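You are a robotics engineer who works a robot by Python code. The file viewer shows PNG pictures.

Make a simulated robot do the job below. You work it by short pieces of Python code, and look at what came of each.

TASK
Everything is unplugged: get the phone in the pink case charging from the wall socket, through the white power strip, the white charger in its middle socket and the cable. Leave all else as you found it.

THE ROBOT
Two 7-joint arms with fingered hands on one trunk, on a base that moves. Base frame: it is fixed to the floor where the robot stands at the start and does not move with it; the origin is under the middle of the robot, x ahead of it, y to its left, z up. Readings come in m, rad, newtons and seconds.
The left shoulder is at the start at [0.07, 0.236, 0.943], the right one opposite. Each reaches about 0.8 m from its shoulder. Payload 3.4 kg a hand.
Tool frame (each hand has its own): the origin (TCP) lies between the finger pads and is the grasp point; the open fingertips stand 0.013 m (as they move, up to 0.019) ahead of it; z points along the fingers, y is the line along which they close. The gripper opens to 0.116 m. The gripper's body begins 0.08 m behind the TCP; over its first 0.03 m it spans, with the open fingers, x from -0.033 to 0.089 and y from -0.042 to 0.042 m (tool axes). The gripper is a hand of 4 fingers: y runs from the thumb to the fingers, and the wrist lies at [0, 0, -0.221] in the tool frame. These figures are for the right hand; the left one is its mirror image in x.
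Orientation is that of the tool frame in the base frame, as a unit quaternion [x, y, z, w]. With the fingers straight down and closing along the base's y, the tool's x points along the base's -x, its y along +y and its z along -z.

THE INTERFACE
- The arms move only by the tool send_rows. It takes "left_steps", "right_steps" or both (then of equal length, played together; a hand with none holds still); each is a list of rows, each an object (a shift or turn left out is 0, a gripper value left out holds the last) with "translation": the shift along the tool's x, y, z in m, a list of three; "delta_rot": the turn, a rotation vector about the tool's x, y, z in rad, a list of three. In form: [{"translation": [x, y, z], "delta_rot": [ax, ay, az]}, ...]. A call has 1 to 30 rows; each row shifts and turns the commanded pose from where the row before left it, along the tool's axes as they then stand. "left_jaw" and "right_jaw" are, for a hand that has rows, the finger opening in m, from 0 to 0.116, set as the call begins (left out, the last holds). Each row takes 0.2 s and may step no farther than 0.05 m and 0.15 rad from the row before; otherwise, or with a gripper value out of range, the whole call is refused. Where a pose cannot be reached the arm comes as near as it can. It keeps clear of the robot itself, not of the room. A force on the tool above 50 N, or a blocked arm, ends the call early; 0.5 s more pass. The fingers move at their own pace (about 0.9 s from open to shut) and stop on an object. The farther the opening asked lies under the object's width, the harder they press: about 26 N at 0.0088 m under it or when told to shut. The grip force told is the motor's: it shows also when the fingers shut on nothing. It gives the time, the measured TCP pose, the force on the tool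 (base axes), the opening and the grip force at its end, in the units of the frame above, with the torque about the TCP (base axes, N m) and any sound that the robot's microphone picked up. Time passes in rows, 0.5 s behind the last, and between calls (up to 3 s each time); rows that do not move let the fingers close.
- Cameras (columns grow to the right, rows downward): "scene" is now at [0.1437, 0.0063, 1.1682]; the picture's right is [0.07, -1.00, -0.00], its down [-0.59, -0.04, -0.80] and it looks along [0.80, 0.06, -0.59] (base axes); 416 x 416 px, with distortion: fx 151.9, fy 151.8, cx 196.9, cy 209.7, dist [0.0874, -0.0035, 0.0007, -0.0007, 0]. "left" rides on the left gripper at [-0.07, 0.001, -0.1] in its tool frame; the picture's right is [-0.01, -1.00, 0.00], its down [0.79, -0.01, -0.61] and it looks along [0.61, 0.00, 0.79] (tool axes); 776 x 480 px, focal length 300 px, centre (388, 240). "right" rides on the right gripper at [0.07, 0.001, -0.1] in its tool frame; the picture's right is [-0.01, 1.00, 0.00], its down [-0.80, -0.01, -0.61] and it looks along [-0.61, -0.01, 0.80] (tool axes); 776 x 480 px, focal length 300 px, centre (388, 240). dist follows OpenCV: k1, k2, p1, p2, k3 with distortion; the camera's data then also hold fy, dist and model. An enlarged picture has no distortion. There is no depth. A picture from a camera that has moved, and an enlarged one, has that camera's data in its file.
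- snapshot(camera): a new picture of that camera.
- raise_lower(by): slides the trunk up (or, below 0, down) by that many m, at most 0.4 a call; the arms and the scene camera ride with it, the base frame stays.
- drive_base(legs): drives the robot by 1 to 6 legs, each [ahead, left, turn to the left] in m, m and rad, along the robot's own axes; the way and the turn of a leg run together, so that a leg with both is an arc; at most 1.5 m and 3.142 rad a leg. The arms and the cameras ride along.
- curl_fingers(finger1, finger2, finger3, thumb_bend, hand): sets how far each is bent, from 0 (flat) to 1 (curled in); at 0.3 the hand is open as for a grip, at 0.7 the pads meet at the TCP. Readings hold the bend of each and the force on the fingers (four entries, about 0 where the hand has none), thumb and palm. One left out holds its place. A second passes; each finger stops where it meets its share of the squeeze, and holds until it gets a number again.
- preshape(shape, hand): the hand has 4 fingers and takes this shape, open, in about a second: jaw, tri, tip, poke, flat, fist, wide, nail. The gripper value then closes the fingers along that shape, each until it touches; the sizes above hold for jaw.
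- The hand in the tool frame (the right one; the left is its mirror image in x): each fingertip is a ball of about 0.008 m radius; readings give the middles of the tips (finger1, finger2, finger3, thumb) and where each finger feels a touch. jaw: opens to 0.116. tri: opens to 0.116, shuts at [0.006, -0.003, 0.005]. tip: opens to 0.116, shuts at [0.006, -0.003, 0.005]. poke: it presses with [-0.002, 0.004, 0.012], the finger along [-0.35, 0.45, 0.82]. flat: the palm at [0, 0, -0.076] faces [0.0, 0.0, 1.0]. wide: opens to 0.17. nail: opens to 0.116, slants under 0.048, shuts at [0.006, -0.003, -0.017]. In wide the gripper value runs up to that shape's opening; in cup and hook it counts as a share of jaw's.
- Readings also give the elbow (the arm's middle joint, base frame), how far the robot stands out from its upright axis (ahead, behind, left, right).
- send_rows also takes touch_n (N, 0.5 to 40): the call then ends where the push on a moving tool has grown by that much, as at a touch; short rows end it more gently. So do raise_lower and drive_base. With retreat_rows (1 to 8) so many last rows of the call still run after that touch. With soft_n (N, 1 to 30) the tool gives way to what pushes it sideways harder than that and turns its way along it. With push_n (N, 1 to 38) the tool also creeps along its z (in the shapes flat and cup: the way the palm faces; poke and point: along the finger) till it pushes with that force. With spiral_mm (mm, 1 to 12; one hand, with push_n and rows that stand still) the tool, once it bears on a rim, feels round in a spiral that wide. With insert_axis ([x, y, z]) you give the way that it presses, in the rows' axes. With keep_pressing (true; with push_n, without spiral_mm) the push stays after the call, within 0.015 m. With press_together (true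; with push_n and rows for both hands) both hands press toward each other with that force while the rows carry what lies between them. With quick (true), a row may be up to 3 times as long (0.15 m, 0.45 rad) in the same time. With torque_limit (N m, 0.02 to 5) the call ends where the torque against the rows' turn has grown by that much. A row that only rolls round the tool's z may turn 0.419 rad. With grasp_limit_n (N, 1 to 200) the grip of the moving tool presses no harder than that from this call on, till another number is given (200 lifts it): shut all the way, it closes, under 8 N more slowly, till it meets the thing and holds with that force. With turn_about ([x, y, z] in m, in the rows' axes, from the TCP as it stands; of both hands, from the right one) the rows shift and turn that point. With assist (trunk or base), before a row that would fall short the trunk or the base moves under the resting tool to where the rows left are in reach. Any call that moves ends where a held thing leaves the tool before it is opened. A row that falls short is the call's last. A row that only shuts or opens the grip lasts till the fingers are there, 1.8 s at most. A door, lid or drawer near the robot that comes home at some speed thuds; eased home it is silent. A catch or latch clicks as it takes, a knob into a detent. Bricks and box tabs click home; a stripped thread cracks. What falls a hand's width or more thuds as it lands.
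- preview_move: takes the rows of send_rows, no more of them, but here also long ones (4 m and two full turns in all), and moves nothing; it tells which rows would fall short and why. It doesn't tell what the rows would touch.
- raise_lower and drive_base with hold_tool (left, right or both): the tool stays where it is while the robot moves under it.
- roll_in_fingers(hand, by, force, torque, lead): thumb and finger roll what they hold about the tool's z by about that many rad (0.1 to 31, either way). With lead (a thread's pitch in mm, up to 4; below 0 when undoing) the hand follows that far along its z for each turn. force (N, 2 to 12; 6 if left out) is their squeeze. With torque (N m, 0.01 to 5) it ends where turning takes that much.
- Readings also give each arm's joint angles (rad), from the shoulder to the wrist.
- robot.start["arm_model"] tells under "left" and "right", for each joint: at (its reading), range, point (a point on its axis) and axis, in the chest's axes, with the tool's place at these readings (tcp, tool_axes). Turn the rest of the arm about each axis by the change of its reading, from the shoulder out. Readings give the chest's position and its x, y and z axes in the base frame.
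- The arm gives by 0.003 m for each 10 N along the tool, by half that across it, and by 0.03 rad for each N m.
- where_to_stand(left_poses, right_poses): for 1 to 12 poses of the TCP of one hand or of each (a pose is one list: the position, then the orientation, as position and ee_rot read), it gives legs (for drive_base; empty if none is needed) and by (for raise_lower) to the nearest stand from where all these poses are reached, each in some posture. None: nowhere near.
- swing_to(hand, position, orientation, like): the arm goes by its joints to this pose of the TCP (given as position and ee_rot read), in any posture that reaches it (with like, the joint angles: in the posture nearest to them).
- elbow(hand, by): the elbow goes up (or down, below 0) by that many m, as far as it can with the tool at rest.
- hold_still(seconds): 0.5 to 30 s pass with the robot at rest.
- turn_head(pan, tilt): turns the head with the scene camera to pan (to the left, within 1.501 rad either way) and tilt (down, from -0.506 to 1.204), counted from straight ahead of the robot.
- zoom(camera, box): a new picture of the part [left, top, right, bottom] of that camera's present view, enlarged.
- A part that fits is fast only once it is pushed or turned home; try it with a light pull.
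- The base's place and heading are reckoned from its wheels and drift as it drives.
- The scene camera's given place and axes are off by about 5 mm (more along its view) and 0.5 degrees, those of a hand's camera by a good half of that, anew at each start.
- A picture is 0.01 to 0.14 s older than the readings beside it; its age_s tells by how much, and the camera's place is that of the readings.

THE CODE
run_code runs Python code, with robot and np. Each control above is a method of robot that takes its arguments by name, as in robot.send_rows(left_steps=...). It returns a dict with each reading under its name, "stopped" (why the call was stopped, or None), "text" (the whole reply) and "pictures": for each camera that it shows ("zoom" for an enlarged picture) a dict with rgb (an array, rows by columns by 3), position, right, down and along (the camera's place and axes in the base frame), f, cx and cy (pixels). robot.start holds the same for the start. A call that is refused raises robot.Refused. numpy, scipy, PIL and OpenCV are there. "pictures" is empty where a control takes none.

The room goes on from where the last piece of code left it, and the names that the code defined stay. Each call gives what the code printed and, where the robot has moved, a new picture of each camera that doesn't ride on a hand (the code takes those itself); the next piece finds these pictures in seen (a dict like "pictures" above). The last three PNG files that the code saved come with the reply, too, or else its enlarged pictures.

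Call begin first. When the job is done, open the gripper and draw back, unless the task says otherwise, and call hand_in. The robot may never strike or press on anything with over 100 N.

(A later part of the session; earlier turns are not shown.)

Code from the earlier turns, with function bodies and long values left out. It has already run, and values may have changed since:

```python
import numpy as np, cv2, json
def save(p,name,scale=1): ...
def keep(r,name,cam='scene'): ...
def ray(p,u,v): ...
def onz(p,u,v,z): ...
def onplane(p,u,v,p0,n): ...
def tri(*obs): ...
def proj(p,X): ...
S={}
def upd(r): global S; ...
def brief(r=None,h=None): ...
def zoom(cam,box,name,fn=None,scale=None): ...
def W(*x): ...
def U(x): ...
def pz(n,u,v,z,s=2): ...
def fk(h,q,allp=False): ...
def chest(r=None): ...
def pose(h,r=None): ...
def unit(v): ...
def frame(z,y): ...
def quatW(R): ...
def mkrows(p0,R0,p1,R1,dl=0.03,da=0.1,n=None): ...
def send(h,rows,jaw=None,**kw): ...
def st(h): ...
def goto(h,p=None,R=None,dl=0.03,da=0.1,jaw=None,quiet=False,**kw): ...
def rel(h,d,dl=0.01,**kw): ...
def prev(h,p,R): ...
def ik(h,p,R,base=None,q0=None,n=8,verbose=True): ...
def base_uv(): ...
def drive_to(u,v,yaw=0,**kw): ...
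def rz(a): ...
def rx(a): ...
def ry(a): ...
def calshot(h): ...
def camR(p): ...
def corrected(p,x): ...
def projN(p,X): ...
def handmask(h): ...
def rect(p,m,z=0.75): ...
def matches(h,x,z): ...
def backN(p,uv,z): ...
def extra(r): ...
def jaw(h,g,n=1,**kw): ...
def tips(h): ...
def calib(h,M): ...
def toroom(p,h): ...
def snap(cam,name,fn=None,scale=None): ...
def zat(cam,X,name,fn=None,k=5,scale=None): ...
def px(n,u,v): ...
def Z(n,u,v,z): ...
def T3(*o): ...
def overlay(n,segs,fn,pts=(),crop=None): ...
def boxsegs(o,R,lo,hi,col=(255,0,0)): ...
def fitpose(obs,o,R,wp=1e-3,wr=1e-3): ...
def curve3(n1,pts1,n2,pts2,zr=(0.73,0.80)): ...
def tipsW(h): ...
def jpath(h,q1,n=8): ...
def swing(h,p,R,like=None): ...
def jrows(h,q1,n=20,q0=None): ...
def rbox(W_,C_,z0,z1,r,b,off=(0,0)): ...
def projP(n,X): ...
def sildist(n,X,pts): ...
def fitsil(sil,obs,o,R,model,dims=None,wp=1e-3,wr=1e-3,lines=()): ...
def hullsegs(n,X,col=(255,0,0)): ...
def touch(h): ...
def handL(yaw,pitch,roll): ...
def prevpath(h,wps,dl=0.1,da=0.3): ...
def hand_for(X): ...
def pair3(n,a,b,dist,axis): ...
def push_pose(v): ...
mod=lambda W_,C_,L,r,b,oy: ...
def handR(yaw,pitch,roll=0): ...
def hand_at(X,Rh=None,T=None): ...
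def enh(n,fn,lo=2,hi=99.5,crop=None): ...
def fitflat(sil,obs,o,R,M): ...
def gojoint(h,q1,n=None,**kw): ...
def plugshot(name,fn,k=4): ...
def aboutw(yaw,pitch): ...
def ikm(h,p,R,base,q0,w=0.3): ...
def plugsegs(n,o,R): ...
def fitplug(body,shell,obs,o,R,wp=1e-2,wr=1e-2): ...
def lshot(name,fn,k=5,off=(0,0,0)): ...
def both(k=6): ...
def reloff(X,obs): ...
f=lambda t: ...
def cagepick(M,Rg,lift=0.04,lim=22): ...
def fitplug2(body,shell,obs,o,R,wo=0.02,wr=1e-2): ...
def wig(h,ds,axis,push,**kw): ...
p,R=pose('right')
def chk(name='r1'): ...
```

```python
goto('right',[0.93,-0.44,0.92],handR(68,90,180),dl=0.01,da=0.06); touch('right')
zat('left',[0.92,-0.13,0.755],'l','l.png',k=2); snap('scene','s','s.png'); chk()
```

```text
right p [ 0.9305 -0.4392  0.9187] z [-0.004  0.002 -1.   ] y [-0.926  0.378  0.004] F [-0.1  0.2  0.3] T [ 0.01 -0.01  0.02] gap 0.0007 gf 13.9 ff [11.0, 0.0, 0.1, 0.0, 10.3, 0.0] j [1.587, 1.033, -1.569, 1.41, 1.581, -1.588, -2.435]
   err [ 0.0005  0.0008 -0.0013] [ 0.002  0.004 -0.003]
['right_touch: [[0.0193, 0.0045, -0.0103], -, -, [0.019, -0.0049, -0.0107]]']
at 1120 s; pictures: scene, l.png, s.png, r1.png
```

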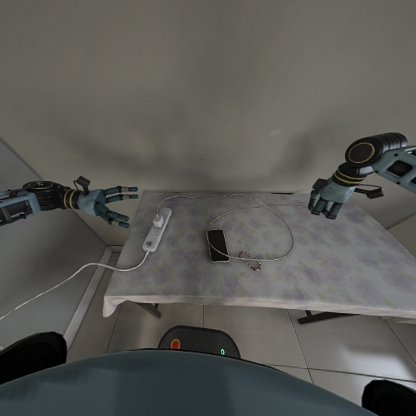

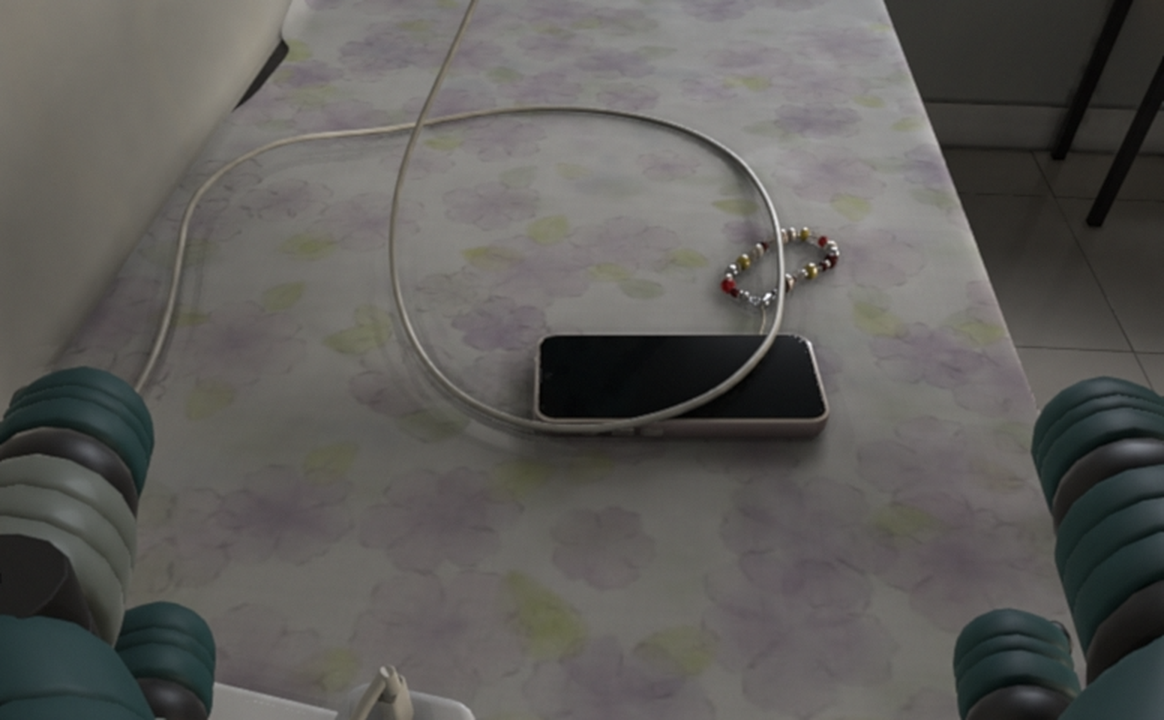

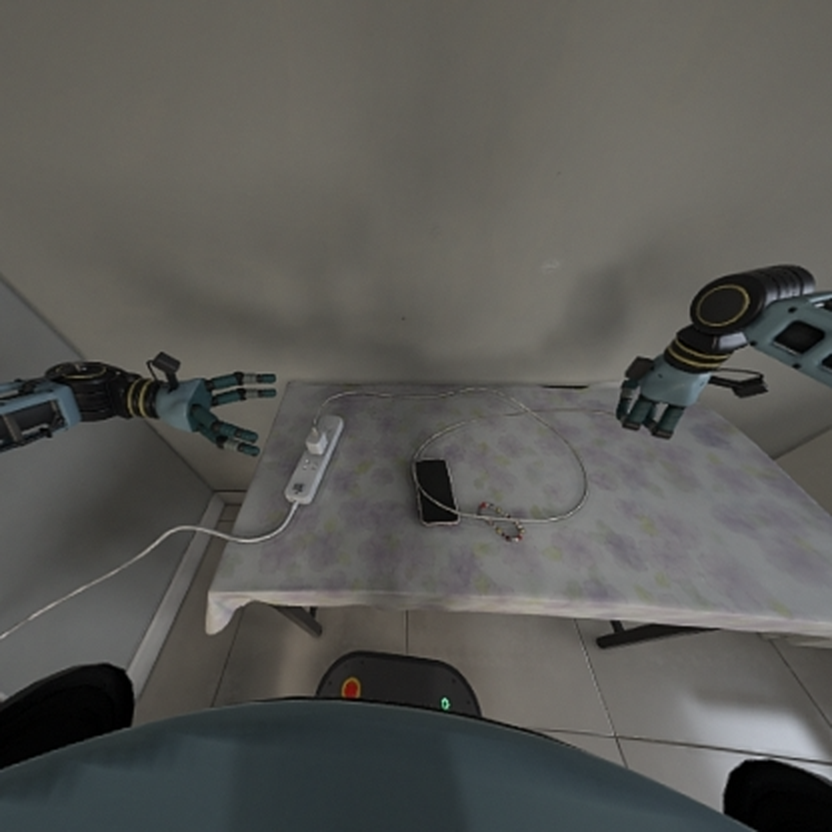

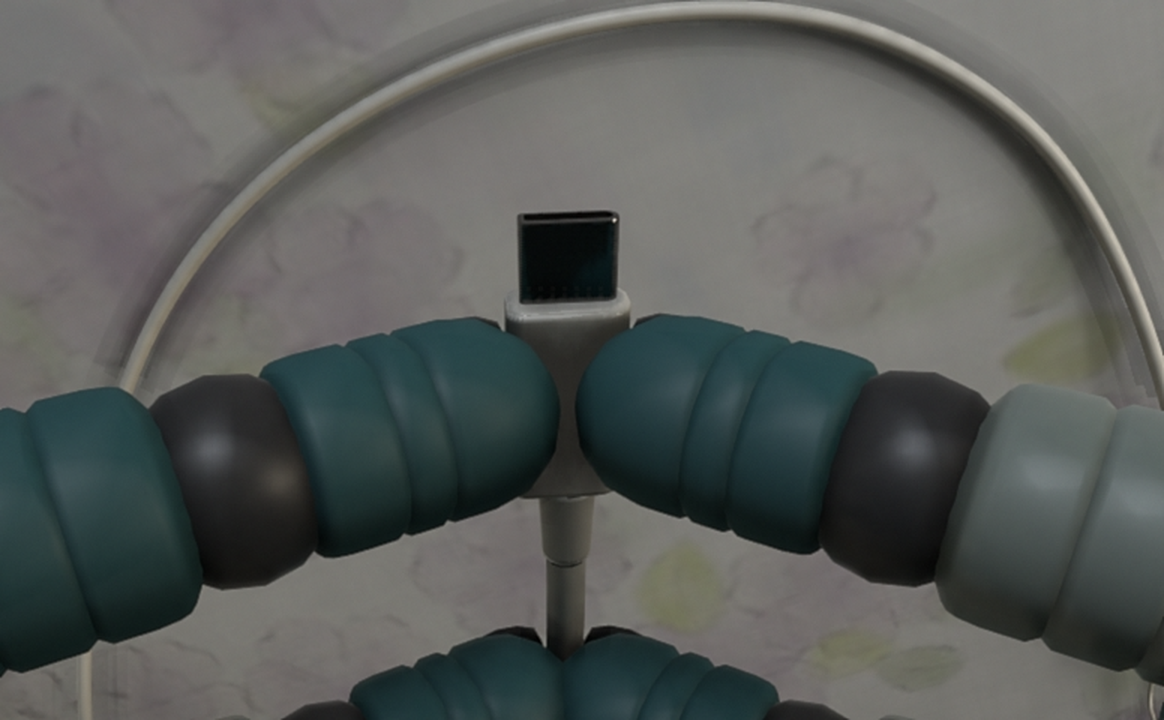

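```python
goto('right',[0.94,-0.42,1.0],handR(68,90,180),dl=0.01,da=0.06); touch('right')
zat('left',[0.92,-0.13,0.755],'l','l.png',k=2); snap('scene','s','s.png'); chk()
```

```text
right p [ 0.9404 -0.4225  1.0009] z [ 0.005  0.004 -1.   ] y [-0.925  0.379 -0.003] F [-0.1  0.4 -0.5] T [0.01 0.01 0.  ] gap 0.0007 gf 14.1 ff [11.1, 0.1, 0.0, 0.0, 10.4, 0.0] j [1.712, 0.958, -1.511, 1.356, 1.616, -1.754, -2.409]
   err [ 0.0004 -0.0025  0.0009] [ 0.004 -0.005 -0.005]
['right_touch: [[0.02, 0.0049, -0.0113], -, -, [0.0184, -0.0053, -0.0111]]']
at 1123 s; pictures: scene, l.png, s.png, r1.png
```

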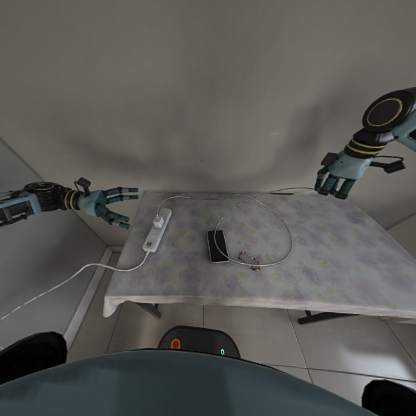

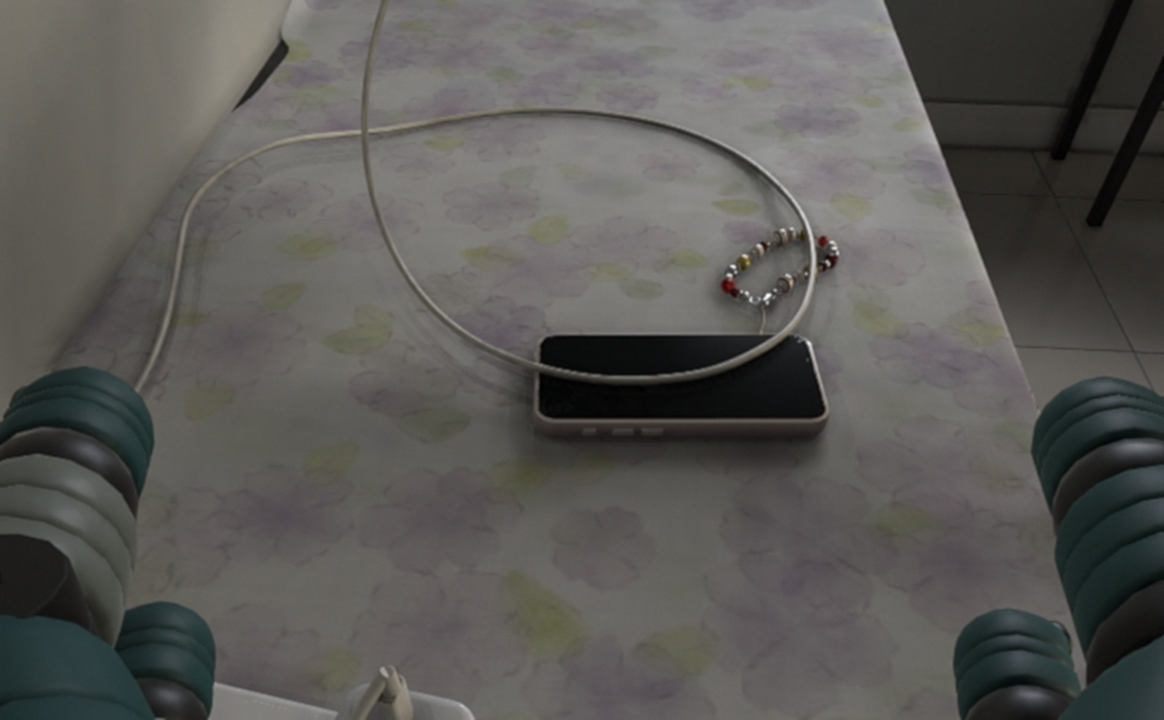

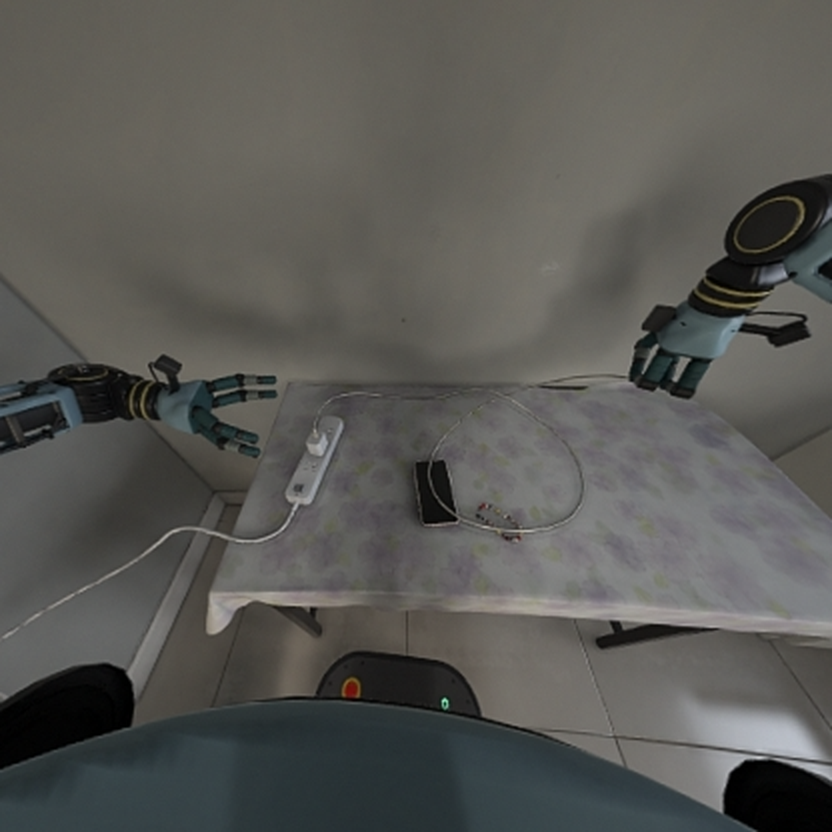

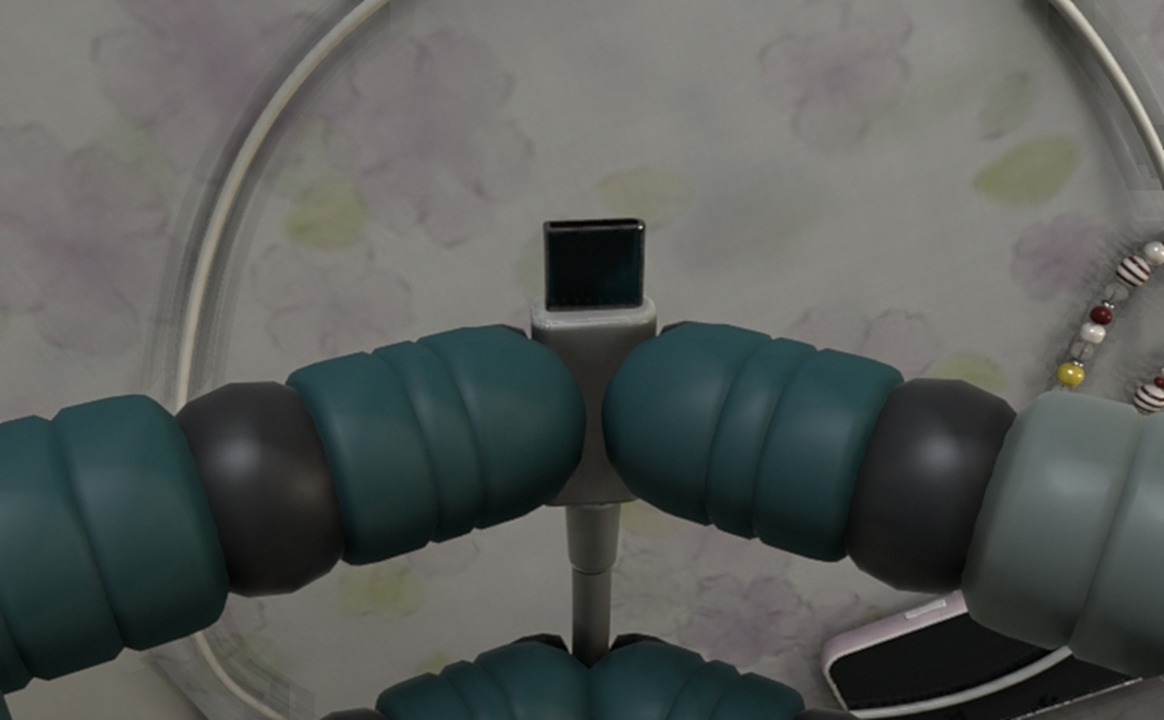

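```python
goto('right',[0.96,-0.45,0.98],handR(70,90,180),dl=0.01,da=0.06)
b=base_uv(); drive_to(b[0],b[1]-0.10,b[2]); st('right'); touch('right')
zat('left',[0.92,-0.22,0.755],'l','l.png',k=1.6); snap('scene','s','s.png'); chk()
```

```text
right p [ 0.9608 -0.4477  0.9789] z [-0.004  0.002 -1.   ] y [-0.939  0.343  0.004] F [-0.7  0.1  0.7] T [-0.01 -0.   -0.03] gap 0.0007 gf 14.0 ff [10.9, 0.0, 0.0, 0.1, 10.2, 0.0] j [1.688, 0.902, -1.518, 1.187, 1.585, -1.733, -2.564]
   err [ 0.0008  0.0023 -0.0011] [ 0.002  0.004 -0.001]
base [ 0.4258 -0.1433 -0.057   1.1287]
right p [ 0.9598 -0.5479  0.9803] z [-0.003 -0.003 -1.   ] y [-0.94   0.342  0.002] F [-0.4  0.7  0.2] T [-0.03  0.   -0.02] gap 0.0007 gf 14.1 ff [11.0, 0.0, 0.1, 0.0, 10.4, 0.1] j [1.688, 0.904, -1.518, 1.187, 1.583, -1.733, -2.564]
['right_touch: [[0.0199, 0.0044, -0.0106], -, -, [0.0185, -0.0047, -0.0112]]']
at 1126 s; pictures: scene, l.png, s.png, r1.png
```

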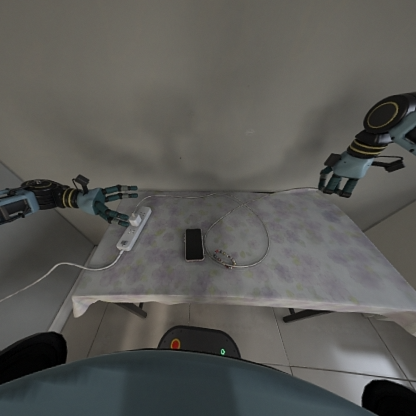

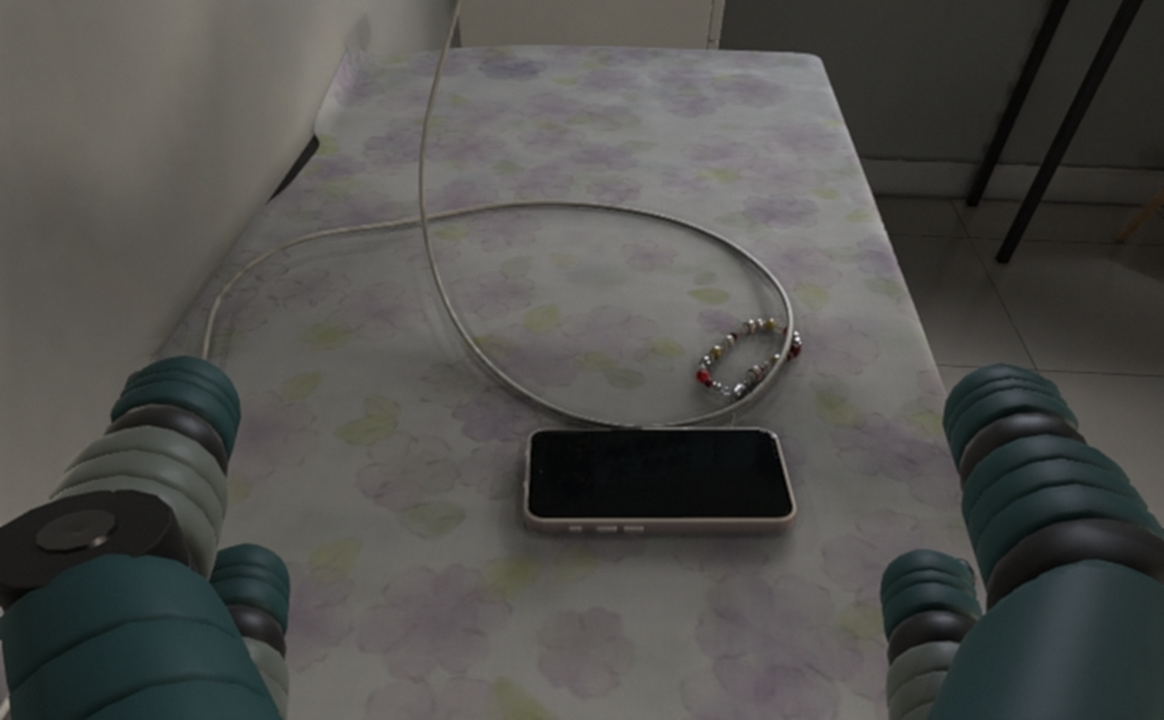

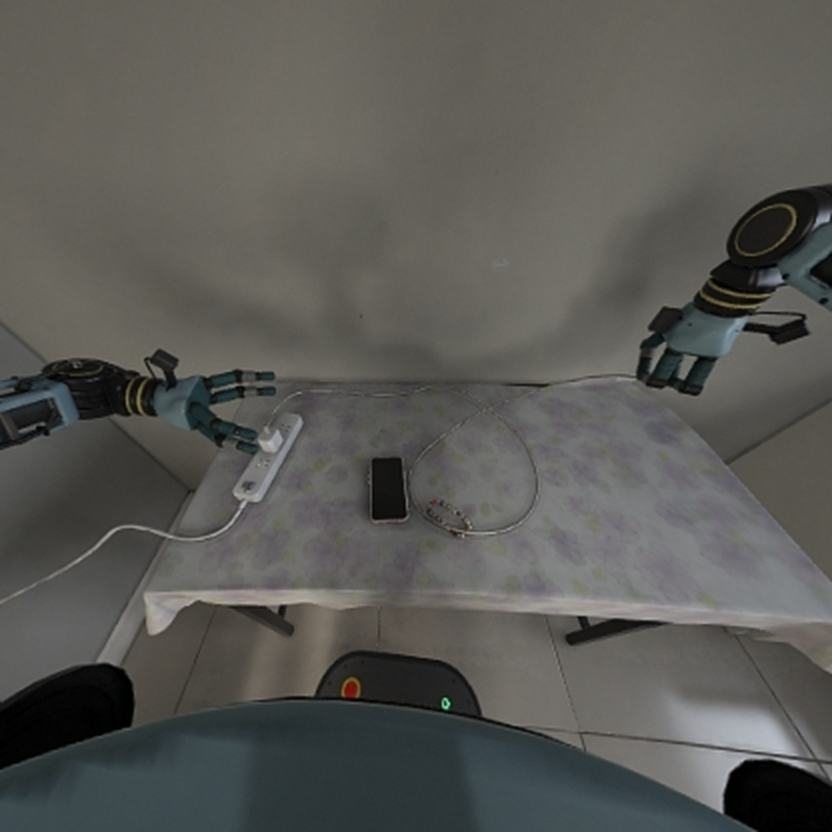

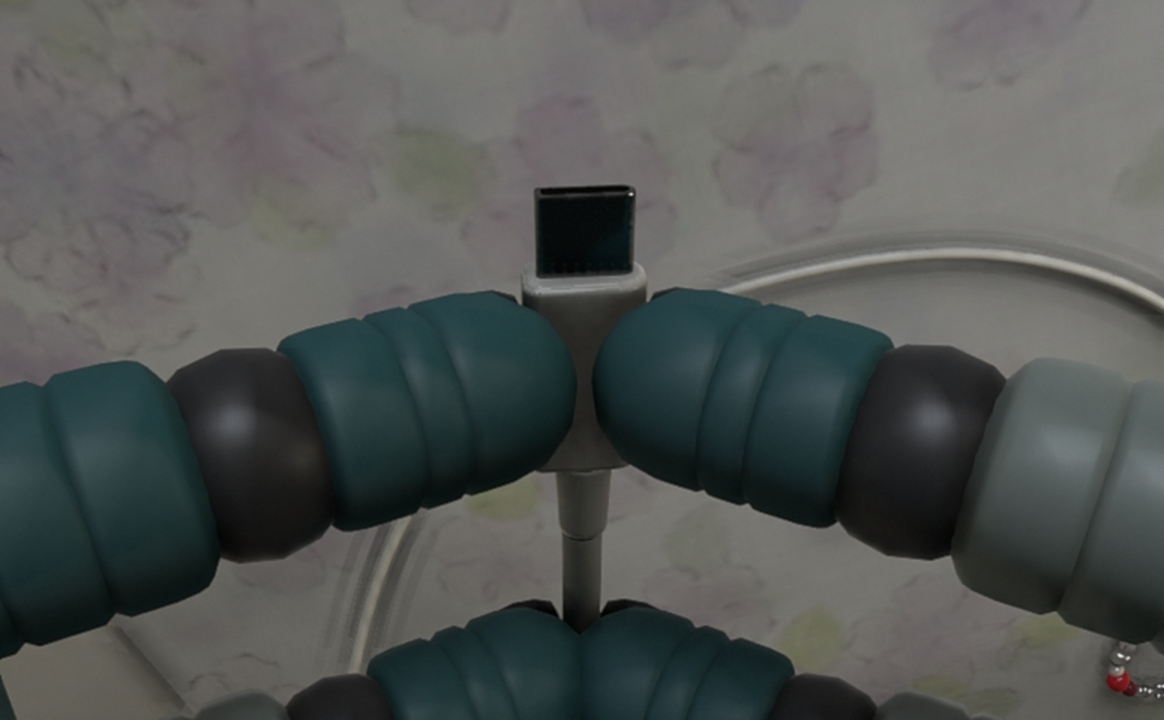

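```python
b=base_uv(); drive_to(b[0],b[1]-0.10,b[2]); st('right'); touch('right')
zat('left',[0.92,-0.28,0.755],'l','l.png',k=1.4); snap('scene','s','s.png'); chk()
```

```text
base [ 0.4289 -0.2416 -0.057   1.1298]
right p [ 0.9604 -0.6487  0.9792] z [-0.004 -0.001 -1.   ] y [-0.94   0.342  0.004] F [-0.1 -0.2 -1. ] T [-0.03  0.01 -0.01] gap 0.0007 gf 14.3 ff [11.0, 0.0, 0.1, 0.0, 10.4, 0.0] j [1.688, 0.904, -1.518, 1.187, 1.583, -1.733, -2.564]
['right_touch: [[0.0204, 0.0048, -0.0111], -, -, [0.0193, -0.0047, -0.0107]]']
at 1128 s; pictures: scene, l.png, s.png, r1.png
```

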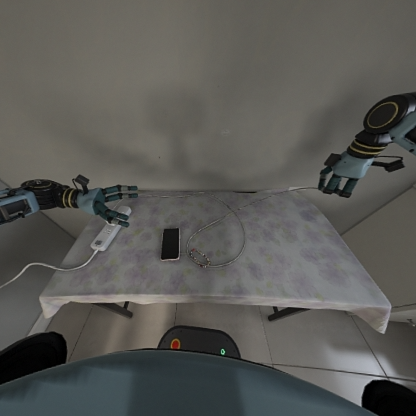

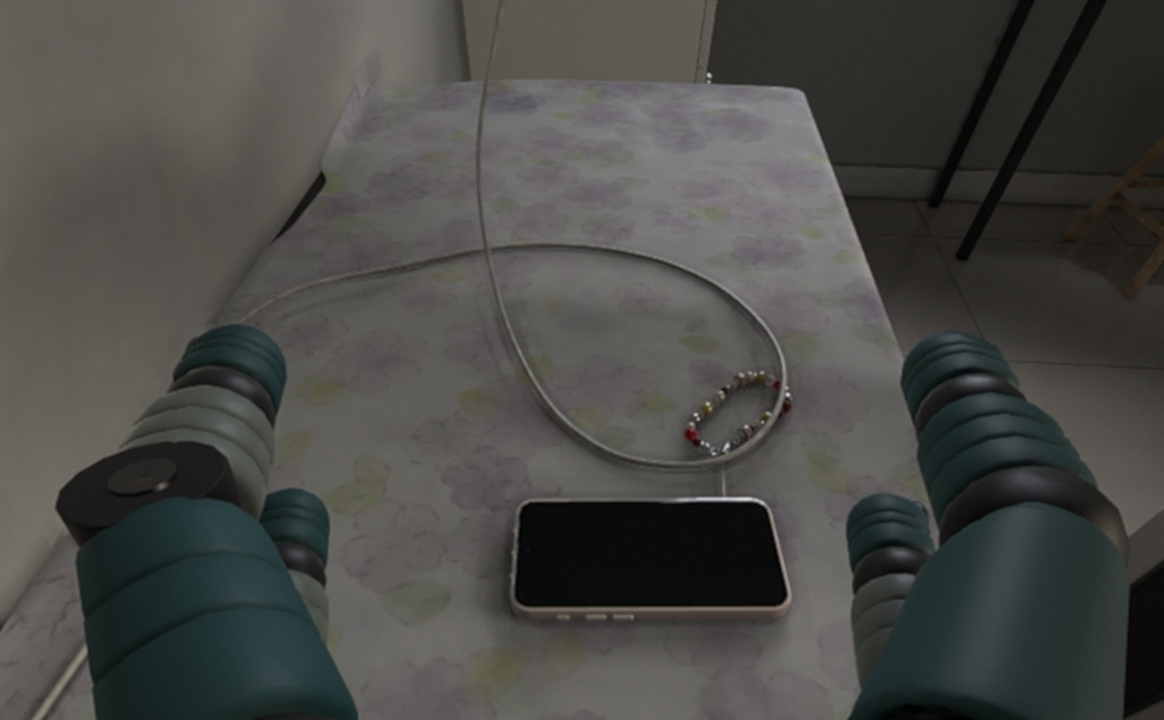

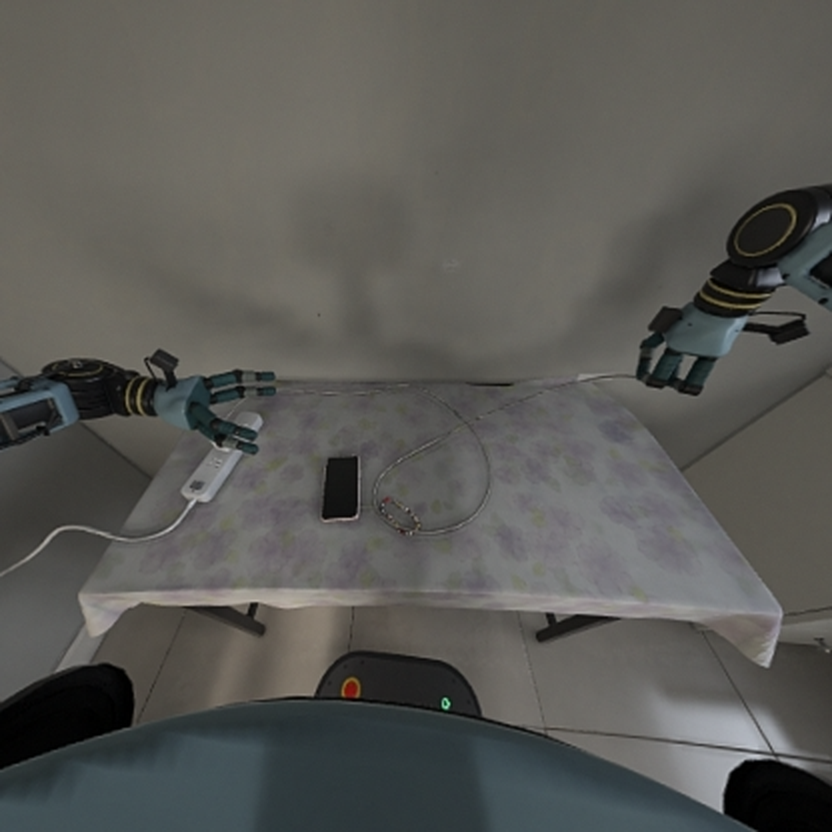

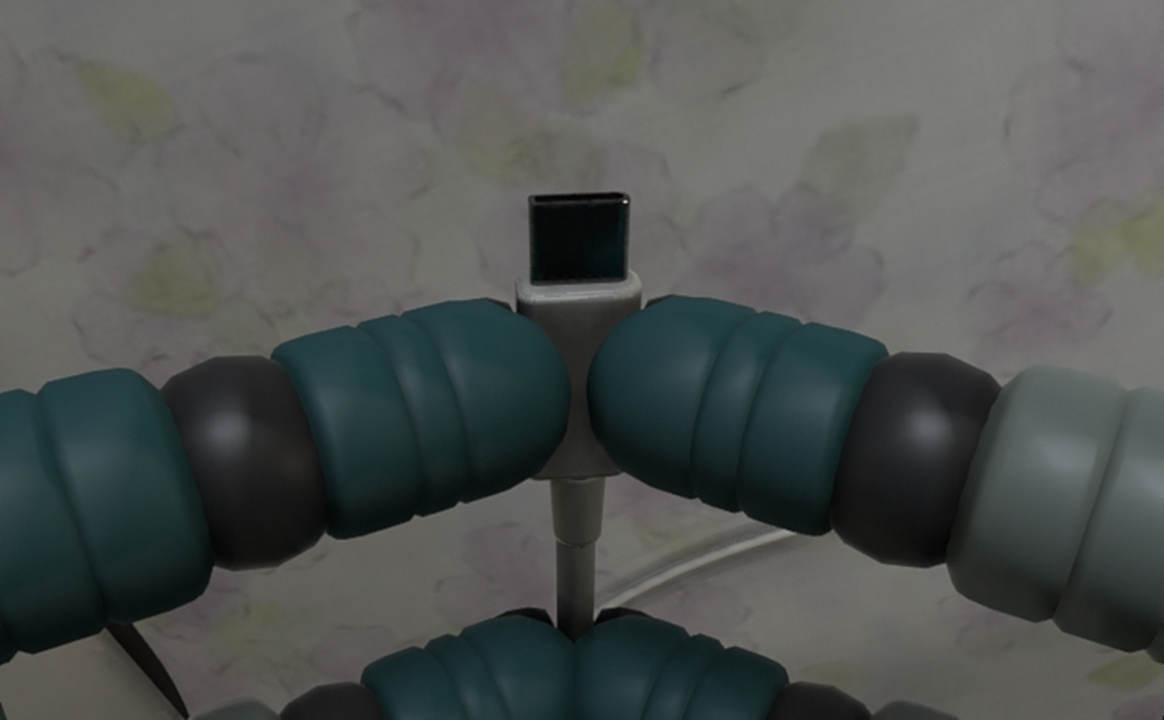

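```python
print([l for l in S['text'].split('\n') if l.startswith(('trunk travel','stands out','head pan'))])
for zc in [1.13,1.28,1.38]:
    print(zc); ik('right',[0.88,-0.38,zc-0.05],handR(60,90,180),base=(0.429,-0.24,-0.057,zc),n=1)
```

```text
['trunk travel left (down, up): [-0.636, 0.304]', 'stands out: [0.626, 0.263, 0.559, 0.496]', 'head pan, tilt: [0.099, 0.85]']
1.13
  margin 0.31 [ 2.09  0.56 -1.72  1.6   2.02 -1.7  -1.64] elbow [ 0.69 -0.61  1.25]
1.28
  margin 0.31 [ 2.09  0.56 -1.72  1.6   2.02 -1.7  -1.64] elbow [ 0.69 -0.61  1.4 ]
1.38
  margin 0.31 [ 2.09  0.56 -1.72  1.6   2.02 -1.7  -1.64] elbow [ 0.69 -0.61  1.5 ]
at 1128 s; pictures: none, as the robot has not moved
```

```python
goto('right',[0.93,-0.54,1.05],handR(65,90,180),dl=0.012,da=0.06)
r=upd(robot.raise_lower(by=0.09)); extra(r); st('right'); touch('right')
snap('left','l','l.png'); snap('scene','s','s.png'); chk()
```

```text
right p [ 0.929  -0.5383  1.0514] z [ 0.001 -0.002 -1.   ] y [-0.909  0.416 -0.002] F [ 0.4 -0.1  0.3] T [-0.04  0.02  0.03] gap 0.0007 gf 14.2 ff [11.0, 0.0, 0.0, 0.1, 10.4, 0.0] j [1.796, 0.834, -1.45, 1.447, 1.688, -1.871, -2.129]
   err [-0.001   0.0017  0.0014] [-0.002 -0.001  0.007]
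right p [ 0.9325 -0.5387  1.1399] z [-0.002 -0.001 -1.   ] y [-0.909  0.416  0.001] F [ 0.2 -0.5 -0.5] T [ 0.01 -0.01 -0.03] gap 0.0006 gf 13.8 ff [11.1, 0.1, 0.0, 0.0, 10.5, 0.0] j [1.796, 0.831, -1.452, 1.443, 1.689, -1.871, -2.131]
['right_touch: [[0.0203, 0.0049, -0.0108], -, -, [0.0194, -0.005, -0.0108]]']
at 1133 s; pictures: scene, l.png, s.png, r1.png
```

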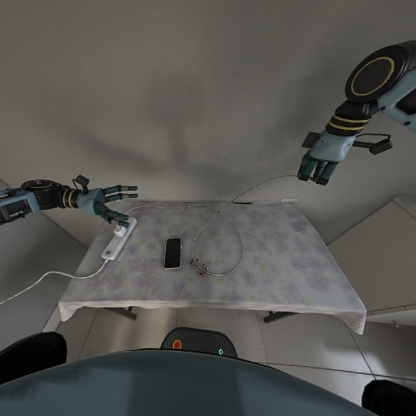

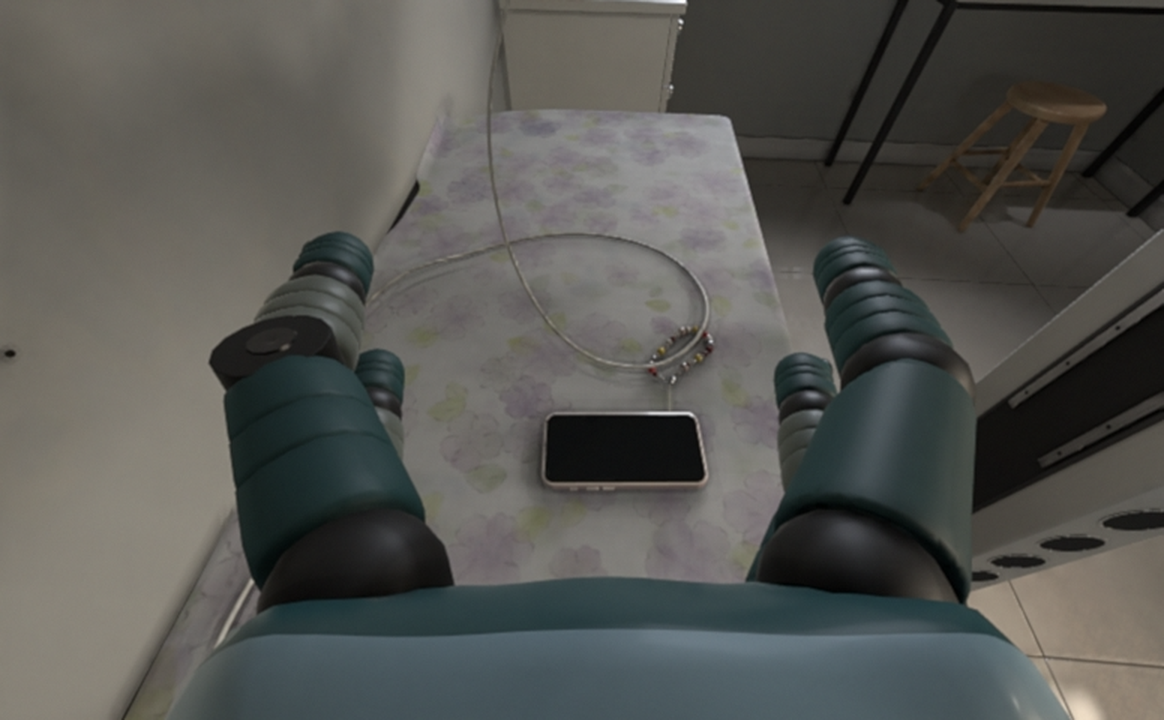

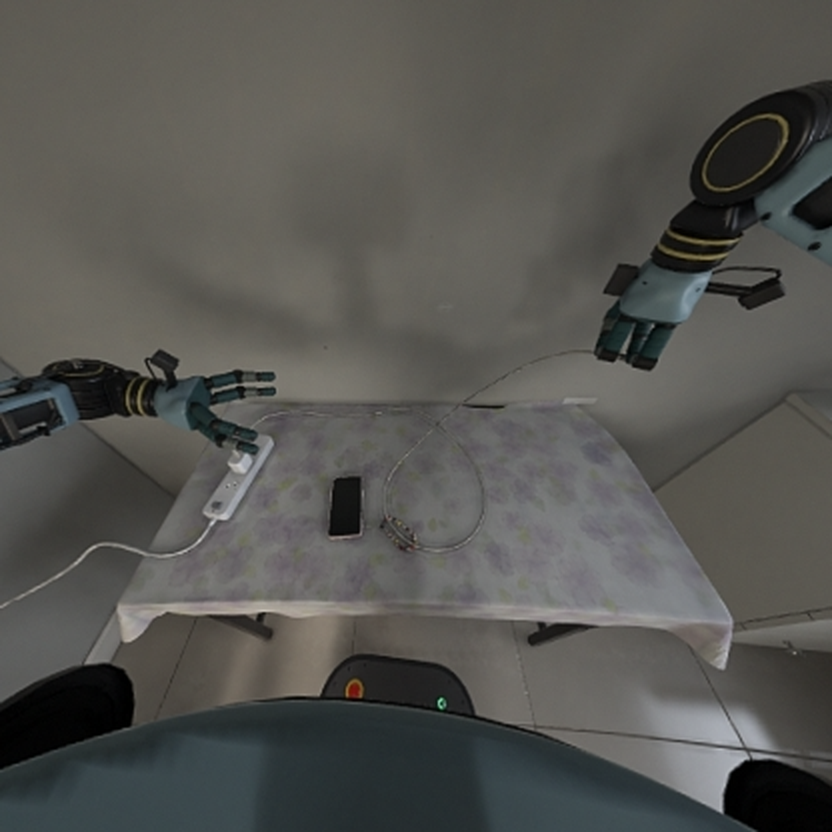

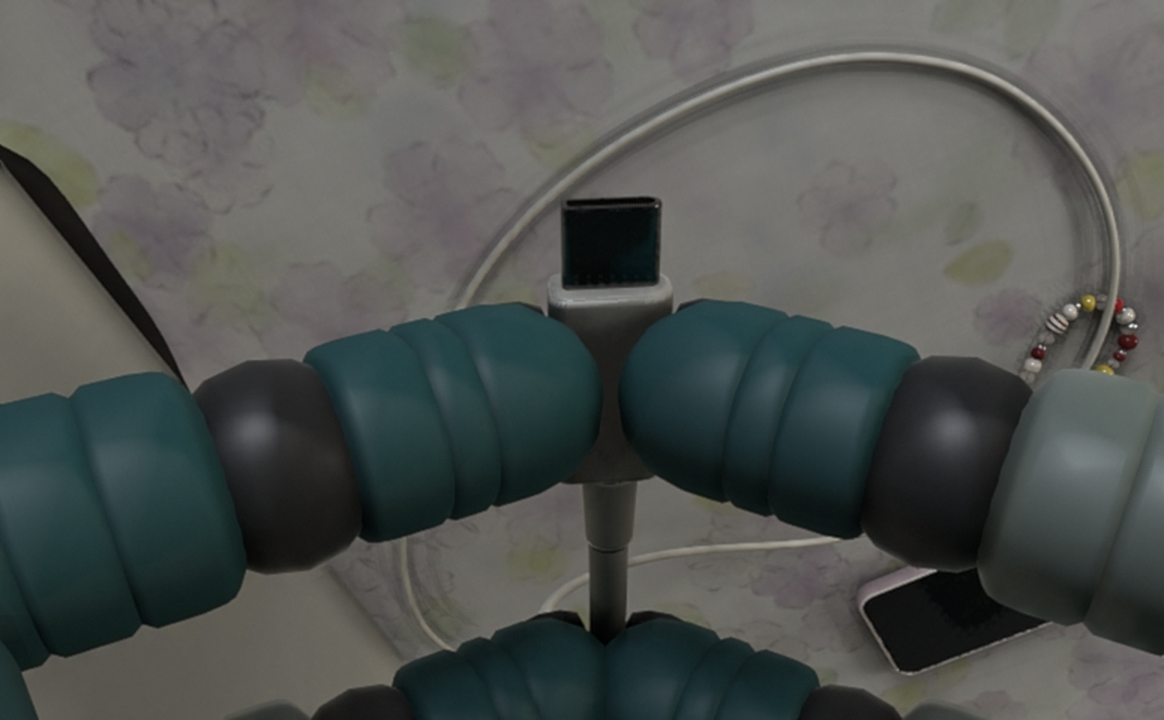

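```python
goto('right',[0.86,-0.50,1.15],handR(65,90,180),dl=0.012,da=0.06)
r=upd(robot.raise_lower(by=0.12)); extra(r); st('right'); touch('right')
r=upd(robot.turn_head(pan=-0.2,tilt=0.85))
snap('left','l','l.png'); snap('scene','s','s.png'); snap('right','r','r.png')
```

```text
right p [ 0.8579 -0.5004  1.1497] z [ 0.005 -0.004 -1.   ] y [-0.905  0.425 -0.006] F [-0.1 -0.1 -0.5] T [-0.02 -0.   -0.02] gap 0.0006 gf 13.7 ff [11.0, 0.1, 0.0, 0.0, 10.4, 0.0] j [1.801, 0.951, -1.381, 1.812, 1.792, -1.901, -1.85]
   err [-0.0021 -0.0004 -0.0003] [-0.003 -0.005 -0.003]
right p [ 0.8592 -0.5015  1.2688] z [ 0.005 -0.006 -1.   ] y [-0.906  0.424 -0.007] F [-0.2 -0.   0.5] T [0.   0.   0.01] gap 0.0006 gf 13.8 ff [11.0, 0.1, 0.0, 0.0, 10.4, 0.0] j [1.813, 0.953, -1.4, 1.81, 1.799, -1.892, -1.855]
['right_touch: [[0.0204, 0.005, -0.0111], -, -, [0.0193, -0.0048, -0.0111]]']
at 1139 s; pictures: scene, l.png, s.png, r.png
```

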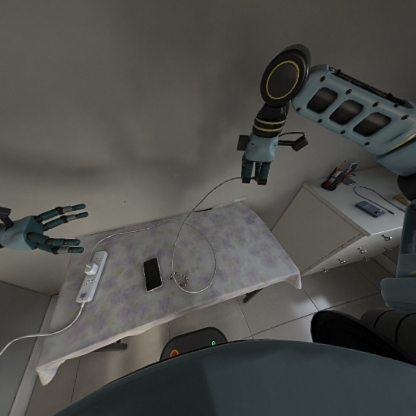

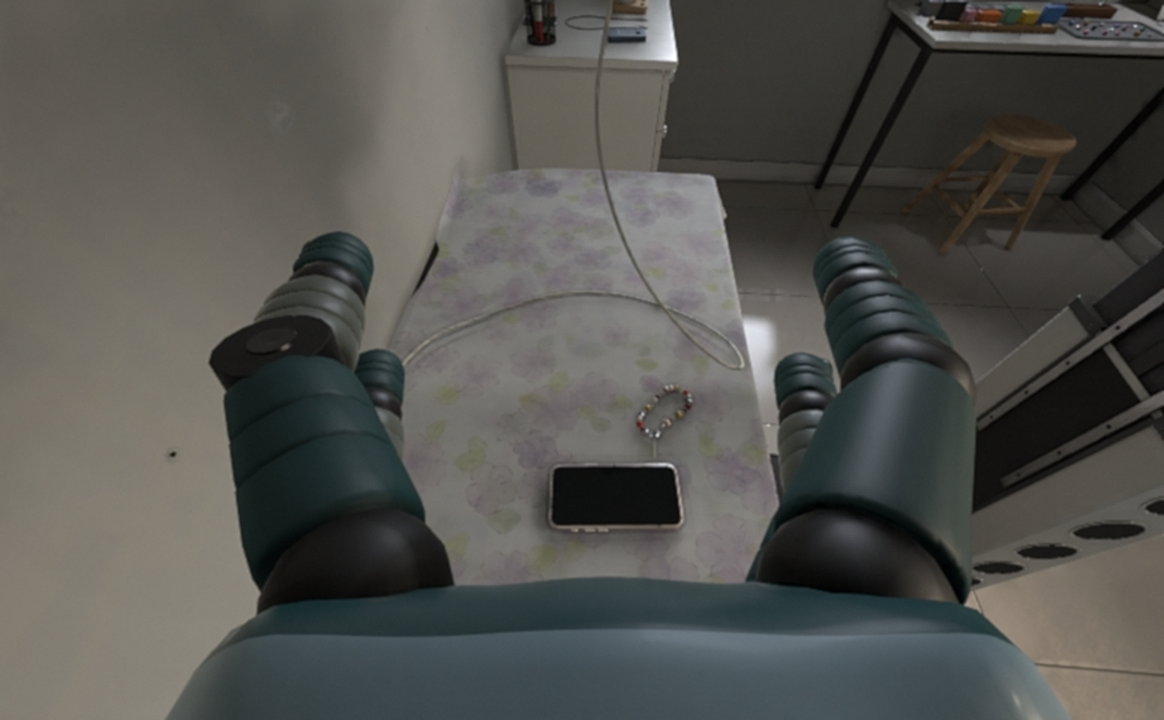

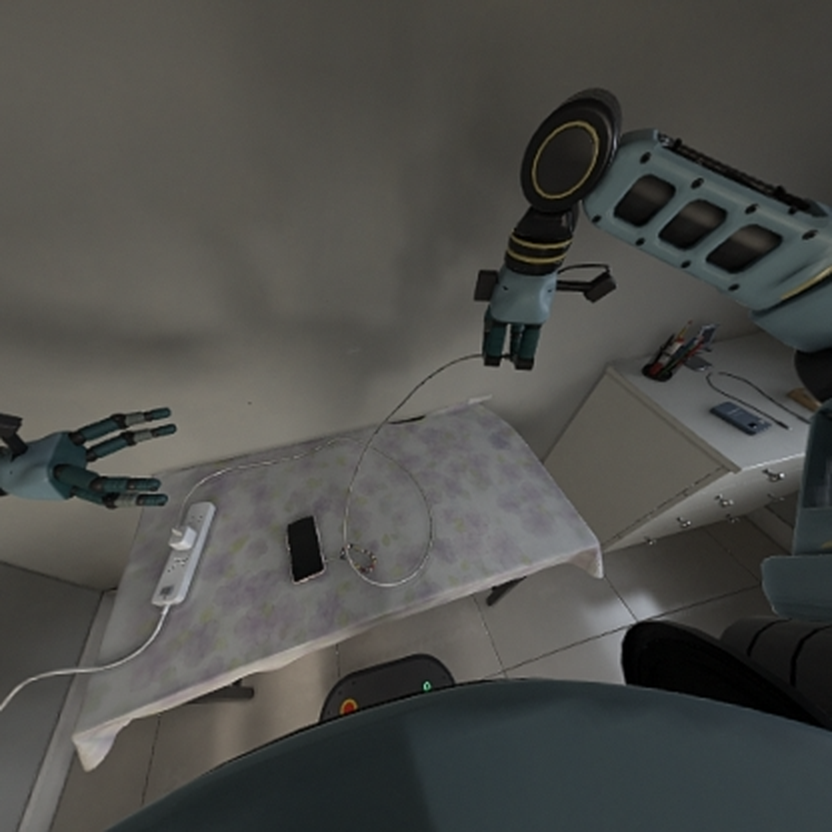

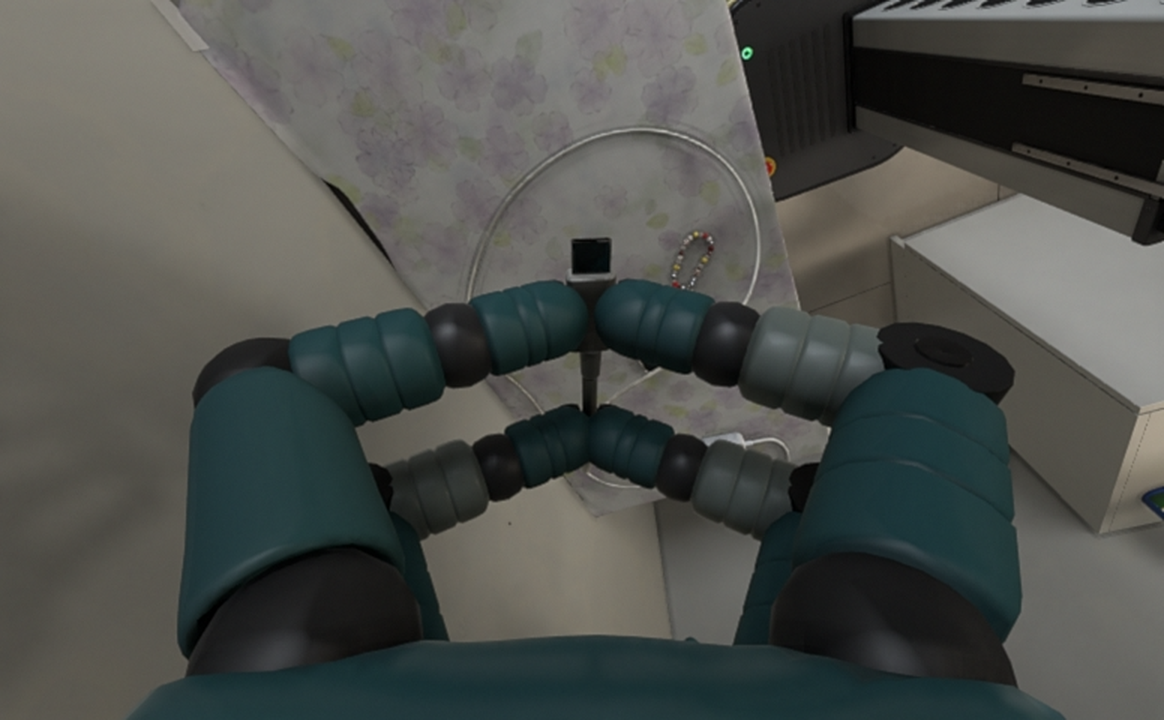

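```python
q=np.array(S['right_joint angles'])
for b,p,y in [((0.43,-0.45,0.0,1.34),[0.86,-0.68,1.27],120),((0.43,-0.48,0.3,1.34),[0.86,-0.66,1.27],140),((0.43,-0.48,0.3,1.2),[0.86,-0.55,1.0],160),((0.43,-0.48,0.3,1.13),[0.83,-0.42,0.76],170),((0.43,-0.40,0.3,1.13),[0.83,-0.40,0.76],175),((0.45,-0.35,0.4,1.13),[0.76,-0.2,0.76],186),((0.45,-0.3,0.4,1.13),[0.755,-0.125,0.75],186)]:
    print(p,y); ikm('right',p,handR(y,90,180),b,np.r_[q[:6],-2.8])
```

```text
[0.86, -0.68, 1.27] 120
(0.43, -0.45, 0.0, 1.34) err 0.003 margin 0.22 [ 2.18  0.96 -1.83  1.85  1.97 -1.71 -2.79] elbow [ 0.65 -0.89  1.44]
[0.86, -0.66, 1.27] 140
(0.43, -0.48, 0.3, 1.34) err 0.008 margin 0.11 [ 2.38  1.31 -1.94  2.12  1.97 -1.83 -2.89] elbow [ 0.71 -0.91  1.4 ]
[0.86, -0.55, 1.0] 160
(0.43, -0.48, 0.3, 1.2) err 0.013 margin 0.06 [ 1.58  1.02 -1.51  2.15  1.61 -1.63 -2.94] elbow [ 0.79 -0.85  1.2 ]
[0.83, -0.42, 0.76] 170
(0.43, -0.48, 0.3, 1.13) err 0.005 margin 0.18 [ 1.63  0.39 -2.11  1.8   1.51 -1.06 -2.83] elbow [ 0.84 -0.68  1.13]
[0.83, -0.4, 0.76] 175
(0.43, -0.4, 0.3, 1.13) err 0.015 margin 0.08 [ 1.74  0.54 -2.25  1.97  1.48 -0.97 -2.92] elbow [ 0.83 -0.65  1.16]
[0.76, -0.2, 0.76] 186
(0.45, -0.35, 0.4, 1.13) err 0.002 margin 0.25 [ 1.6   0.15 -2.06  1.8   1.48 -1.09 -2.75] elbow [ 0.86 -0.45  1.12]
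[0.755, -0.125, 0.75] 186
(0.45, -0.3, 0.4, 1.13) err 0.003 margin 0.23 [ 1.54  0.07 -2.04  1.69  1.48 -1.1  -2.77] elbow [ 0.85 -0.38  1.11]
at 1139 s; pictures: none, as the robot has not moved
```

```python
goto('right',[0.87,-0.50,1.27],handR(85,90,180),dl=0.012,da=0.05)
b=base_uv(); drive_to(b[0],b[1]-0.11,b[2]); drive_to(b[0],b[1]-0.22,b[2]); st('right'); touch('right')
snap('scene','s0','s0.png')
goto('right',[0.87,-0.70,1.27],handR(118,90,180),dl=0.012,da=0.05); touch('right')
snap('left','l','l.png'); snap('scene','s','s.png')
```

```text
right p [ 0.8685 -0.4997  1.2699] z [-0.008 -0.003 -1.   ] y [-0.995  0.094  0.008] F [ 0.6 -0.4 -0.7] T [-0.01 -0.   -0.01] gap 0.0006 gf 14.0 ff [11.0, 0.1, 0.0, 0.0, 10.4, 0.1] j [1.785, 0.916, -1.372, 1.752, 1.778, -1.911, -2.217]
   err [-0.0015  0.0003 -0.0001] [-0.003  0.008 -0.007]
base [ 0.4234 -0.3558 -0.054   1.3411]
base [ 0.4266 -0.4591 -0.053   1.3413]
right p [ 0.8742 -0.7213  1.2686] z [-0.     0.003 -1.   ] y [-0.996  0.089  0.   ] F [-0.2  0.1  0.2] T [0.03 0.03 0.02] gap 0.0006 gf 14.1 ff [11.0, 0.1, 0.1, 0.1, 10.5, 0.0] j [1.784, 0.923, -1.368, 1.759, 1.777, -1.902, -2.224]
['right_touch: [[0.0205, 0.0054, -0.011], -, -, [0.0194, -0.0052, -0.0111]]']
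right p [ 0.8697 -0.6961  1.271 ] z [ 0.002 -0.001 -1.   ] y [-0.882 -0.472 -0.001] F [ 0.3  0.5 -0.8] T [-0.04 -0.05 -0.03] gap 0.0006 gf 14.4 ff [11.1, 0.1, 0.1, 0.1, 10.5, 0.0] j [1.805, 0.881, -1.382, 1.778, 1.801, -1.894, -2.74]
   err [-0.0003  0.0039  0.001 ] [-0.001 -0.002  0.003]
['right_touch: [[0.0199, 0.0056, -0.0108], -, -, [0.019, -0.0054, -0.0113]]']
at 1149 s; pictures: scene, s0.png, l.png, s.png
```

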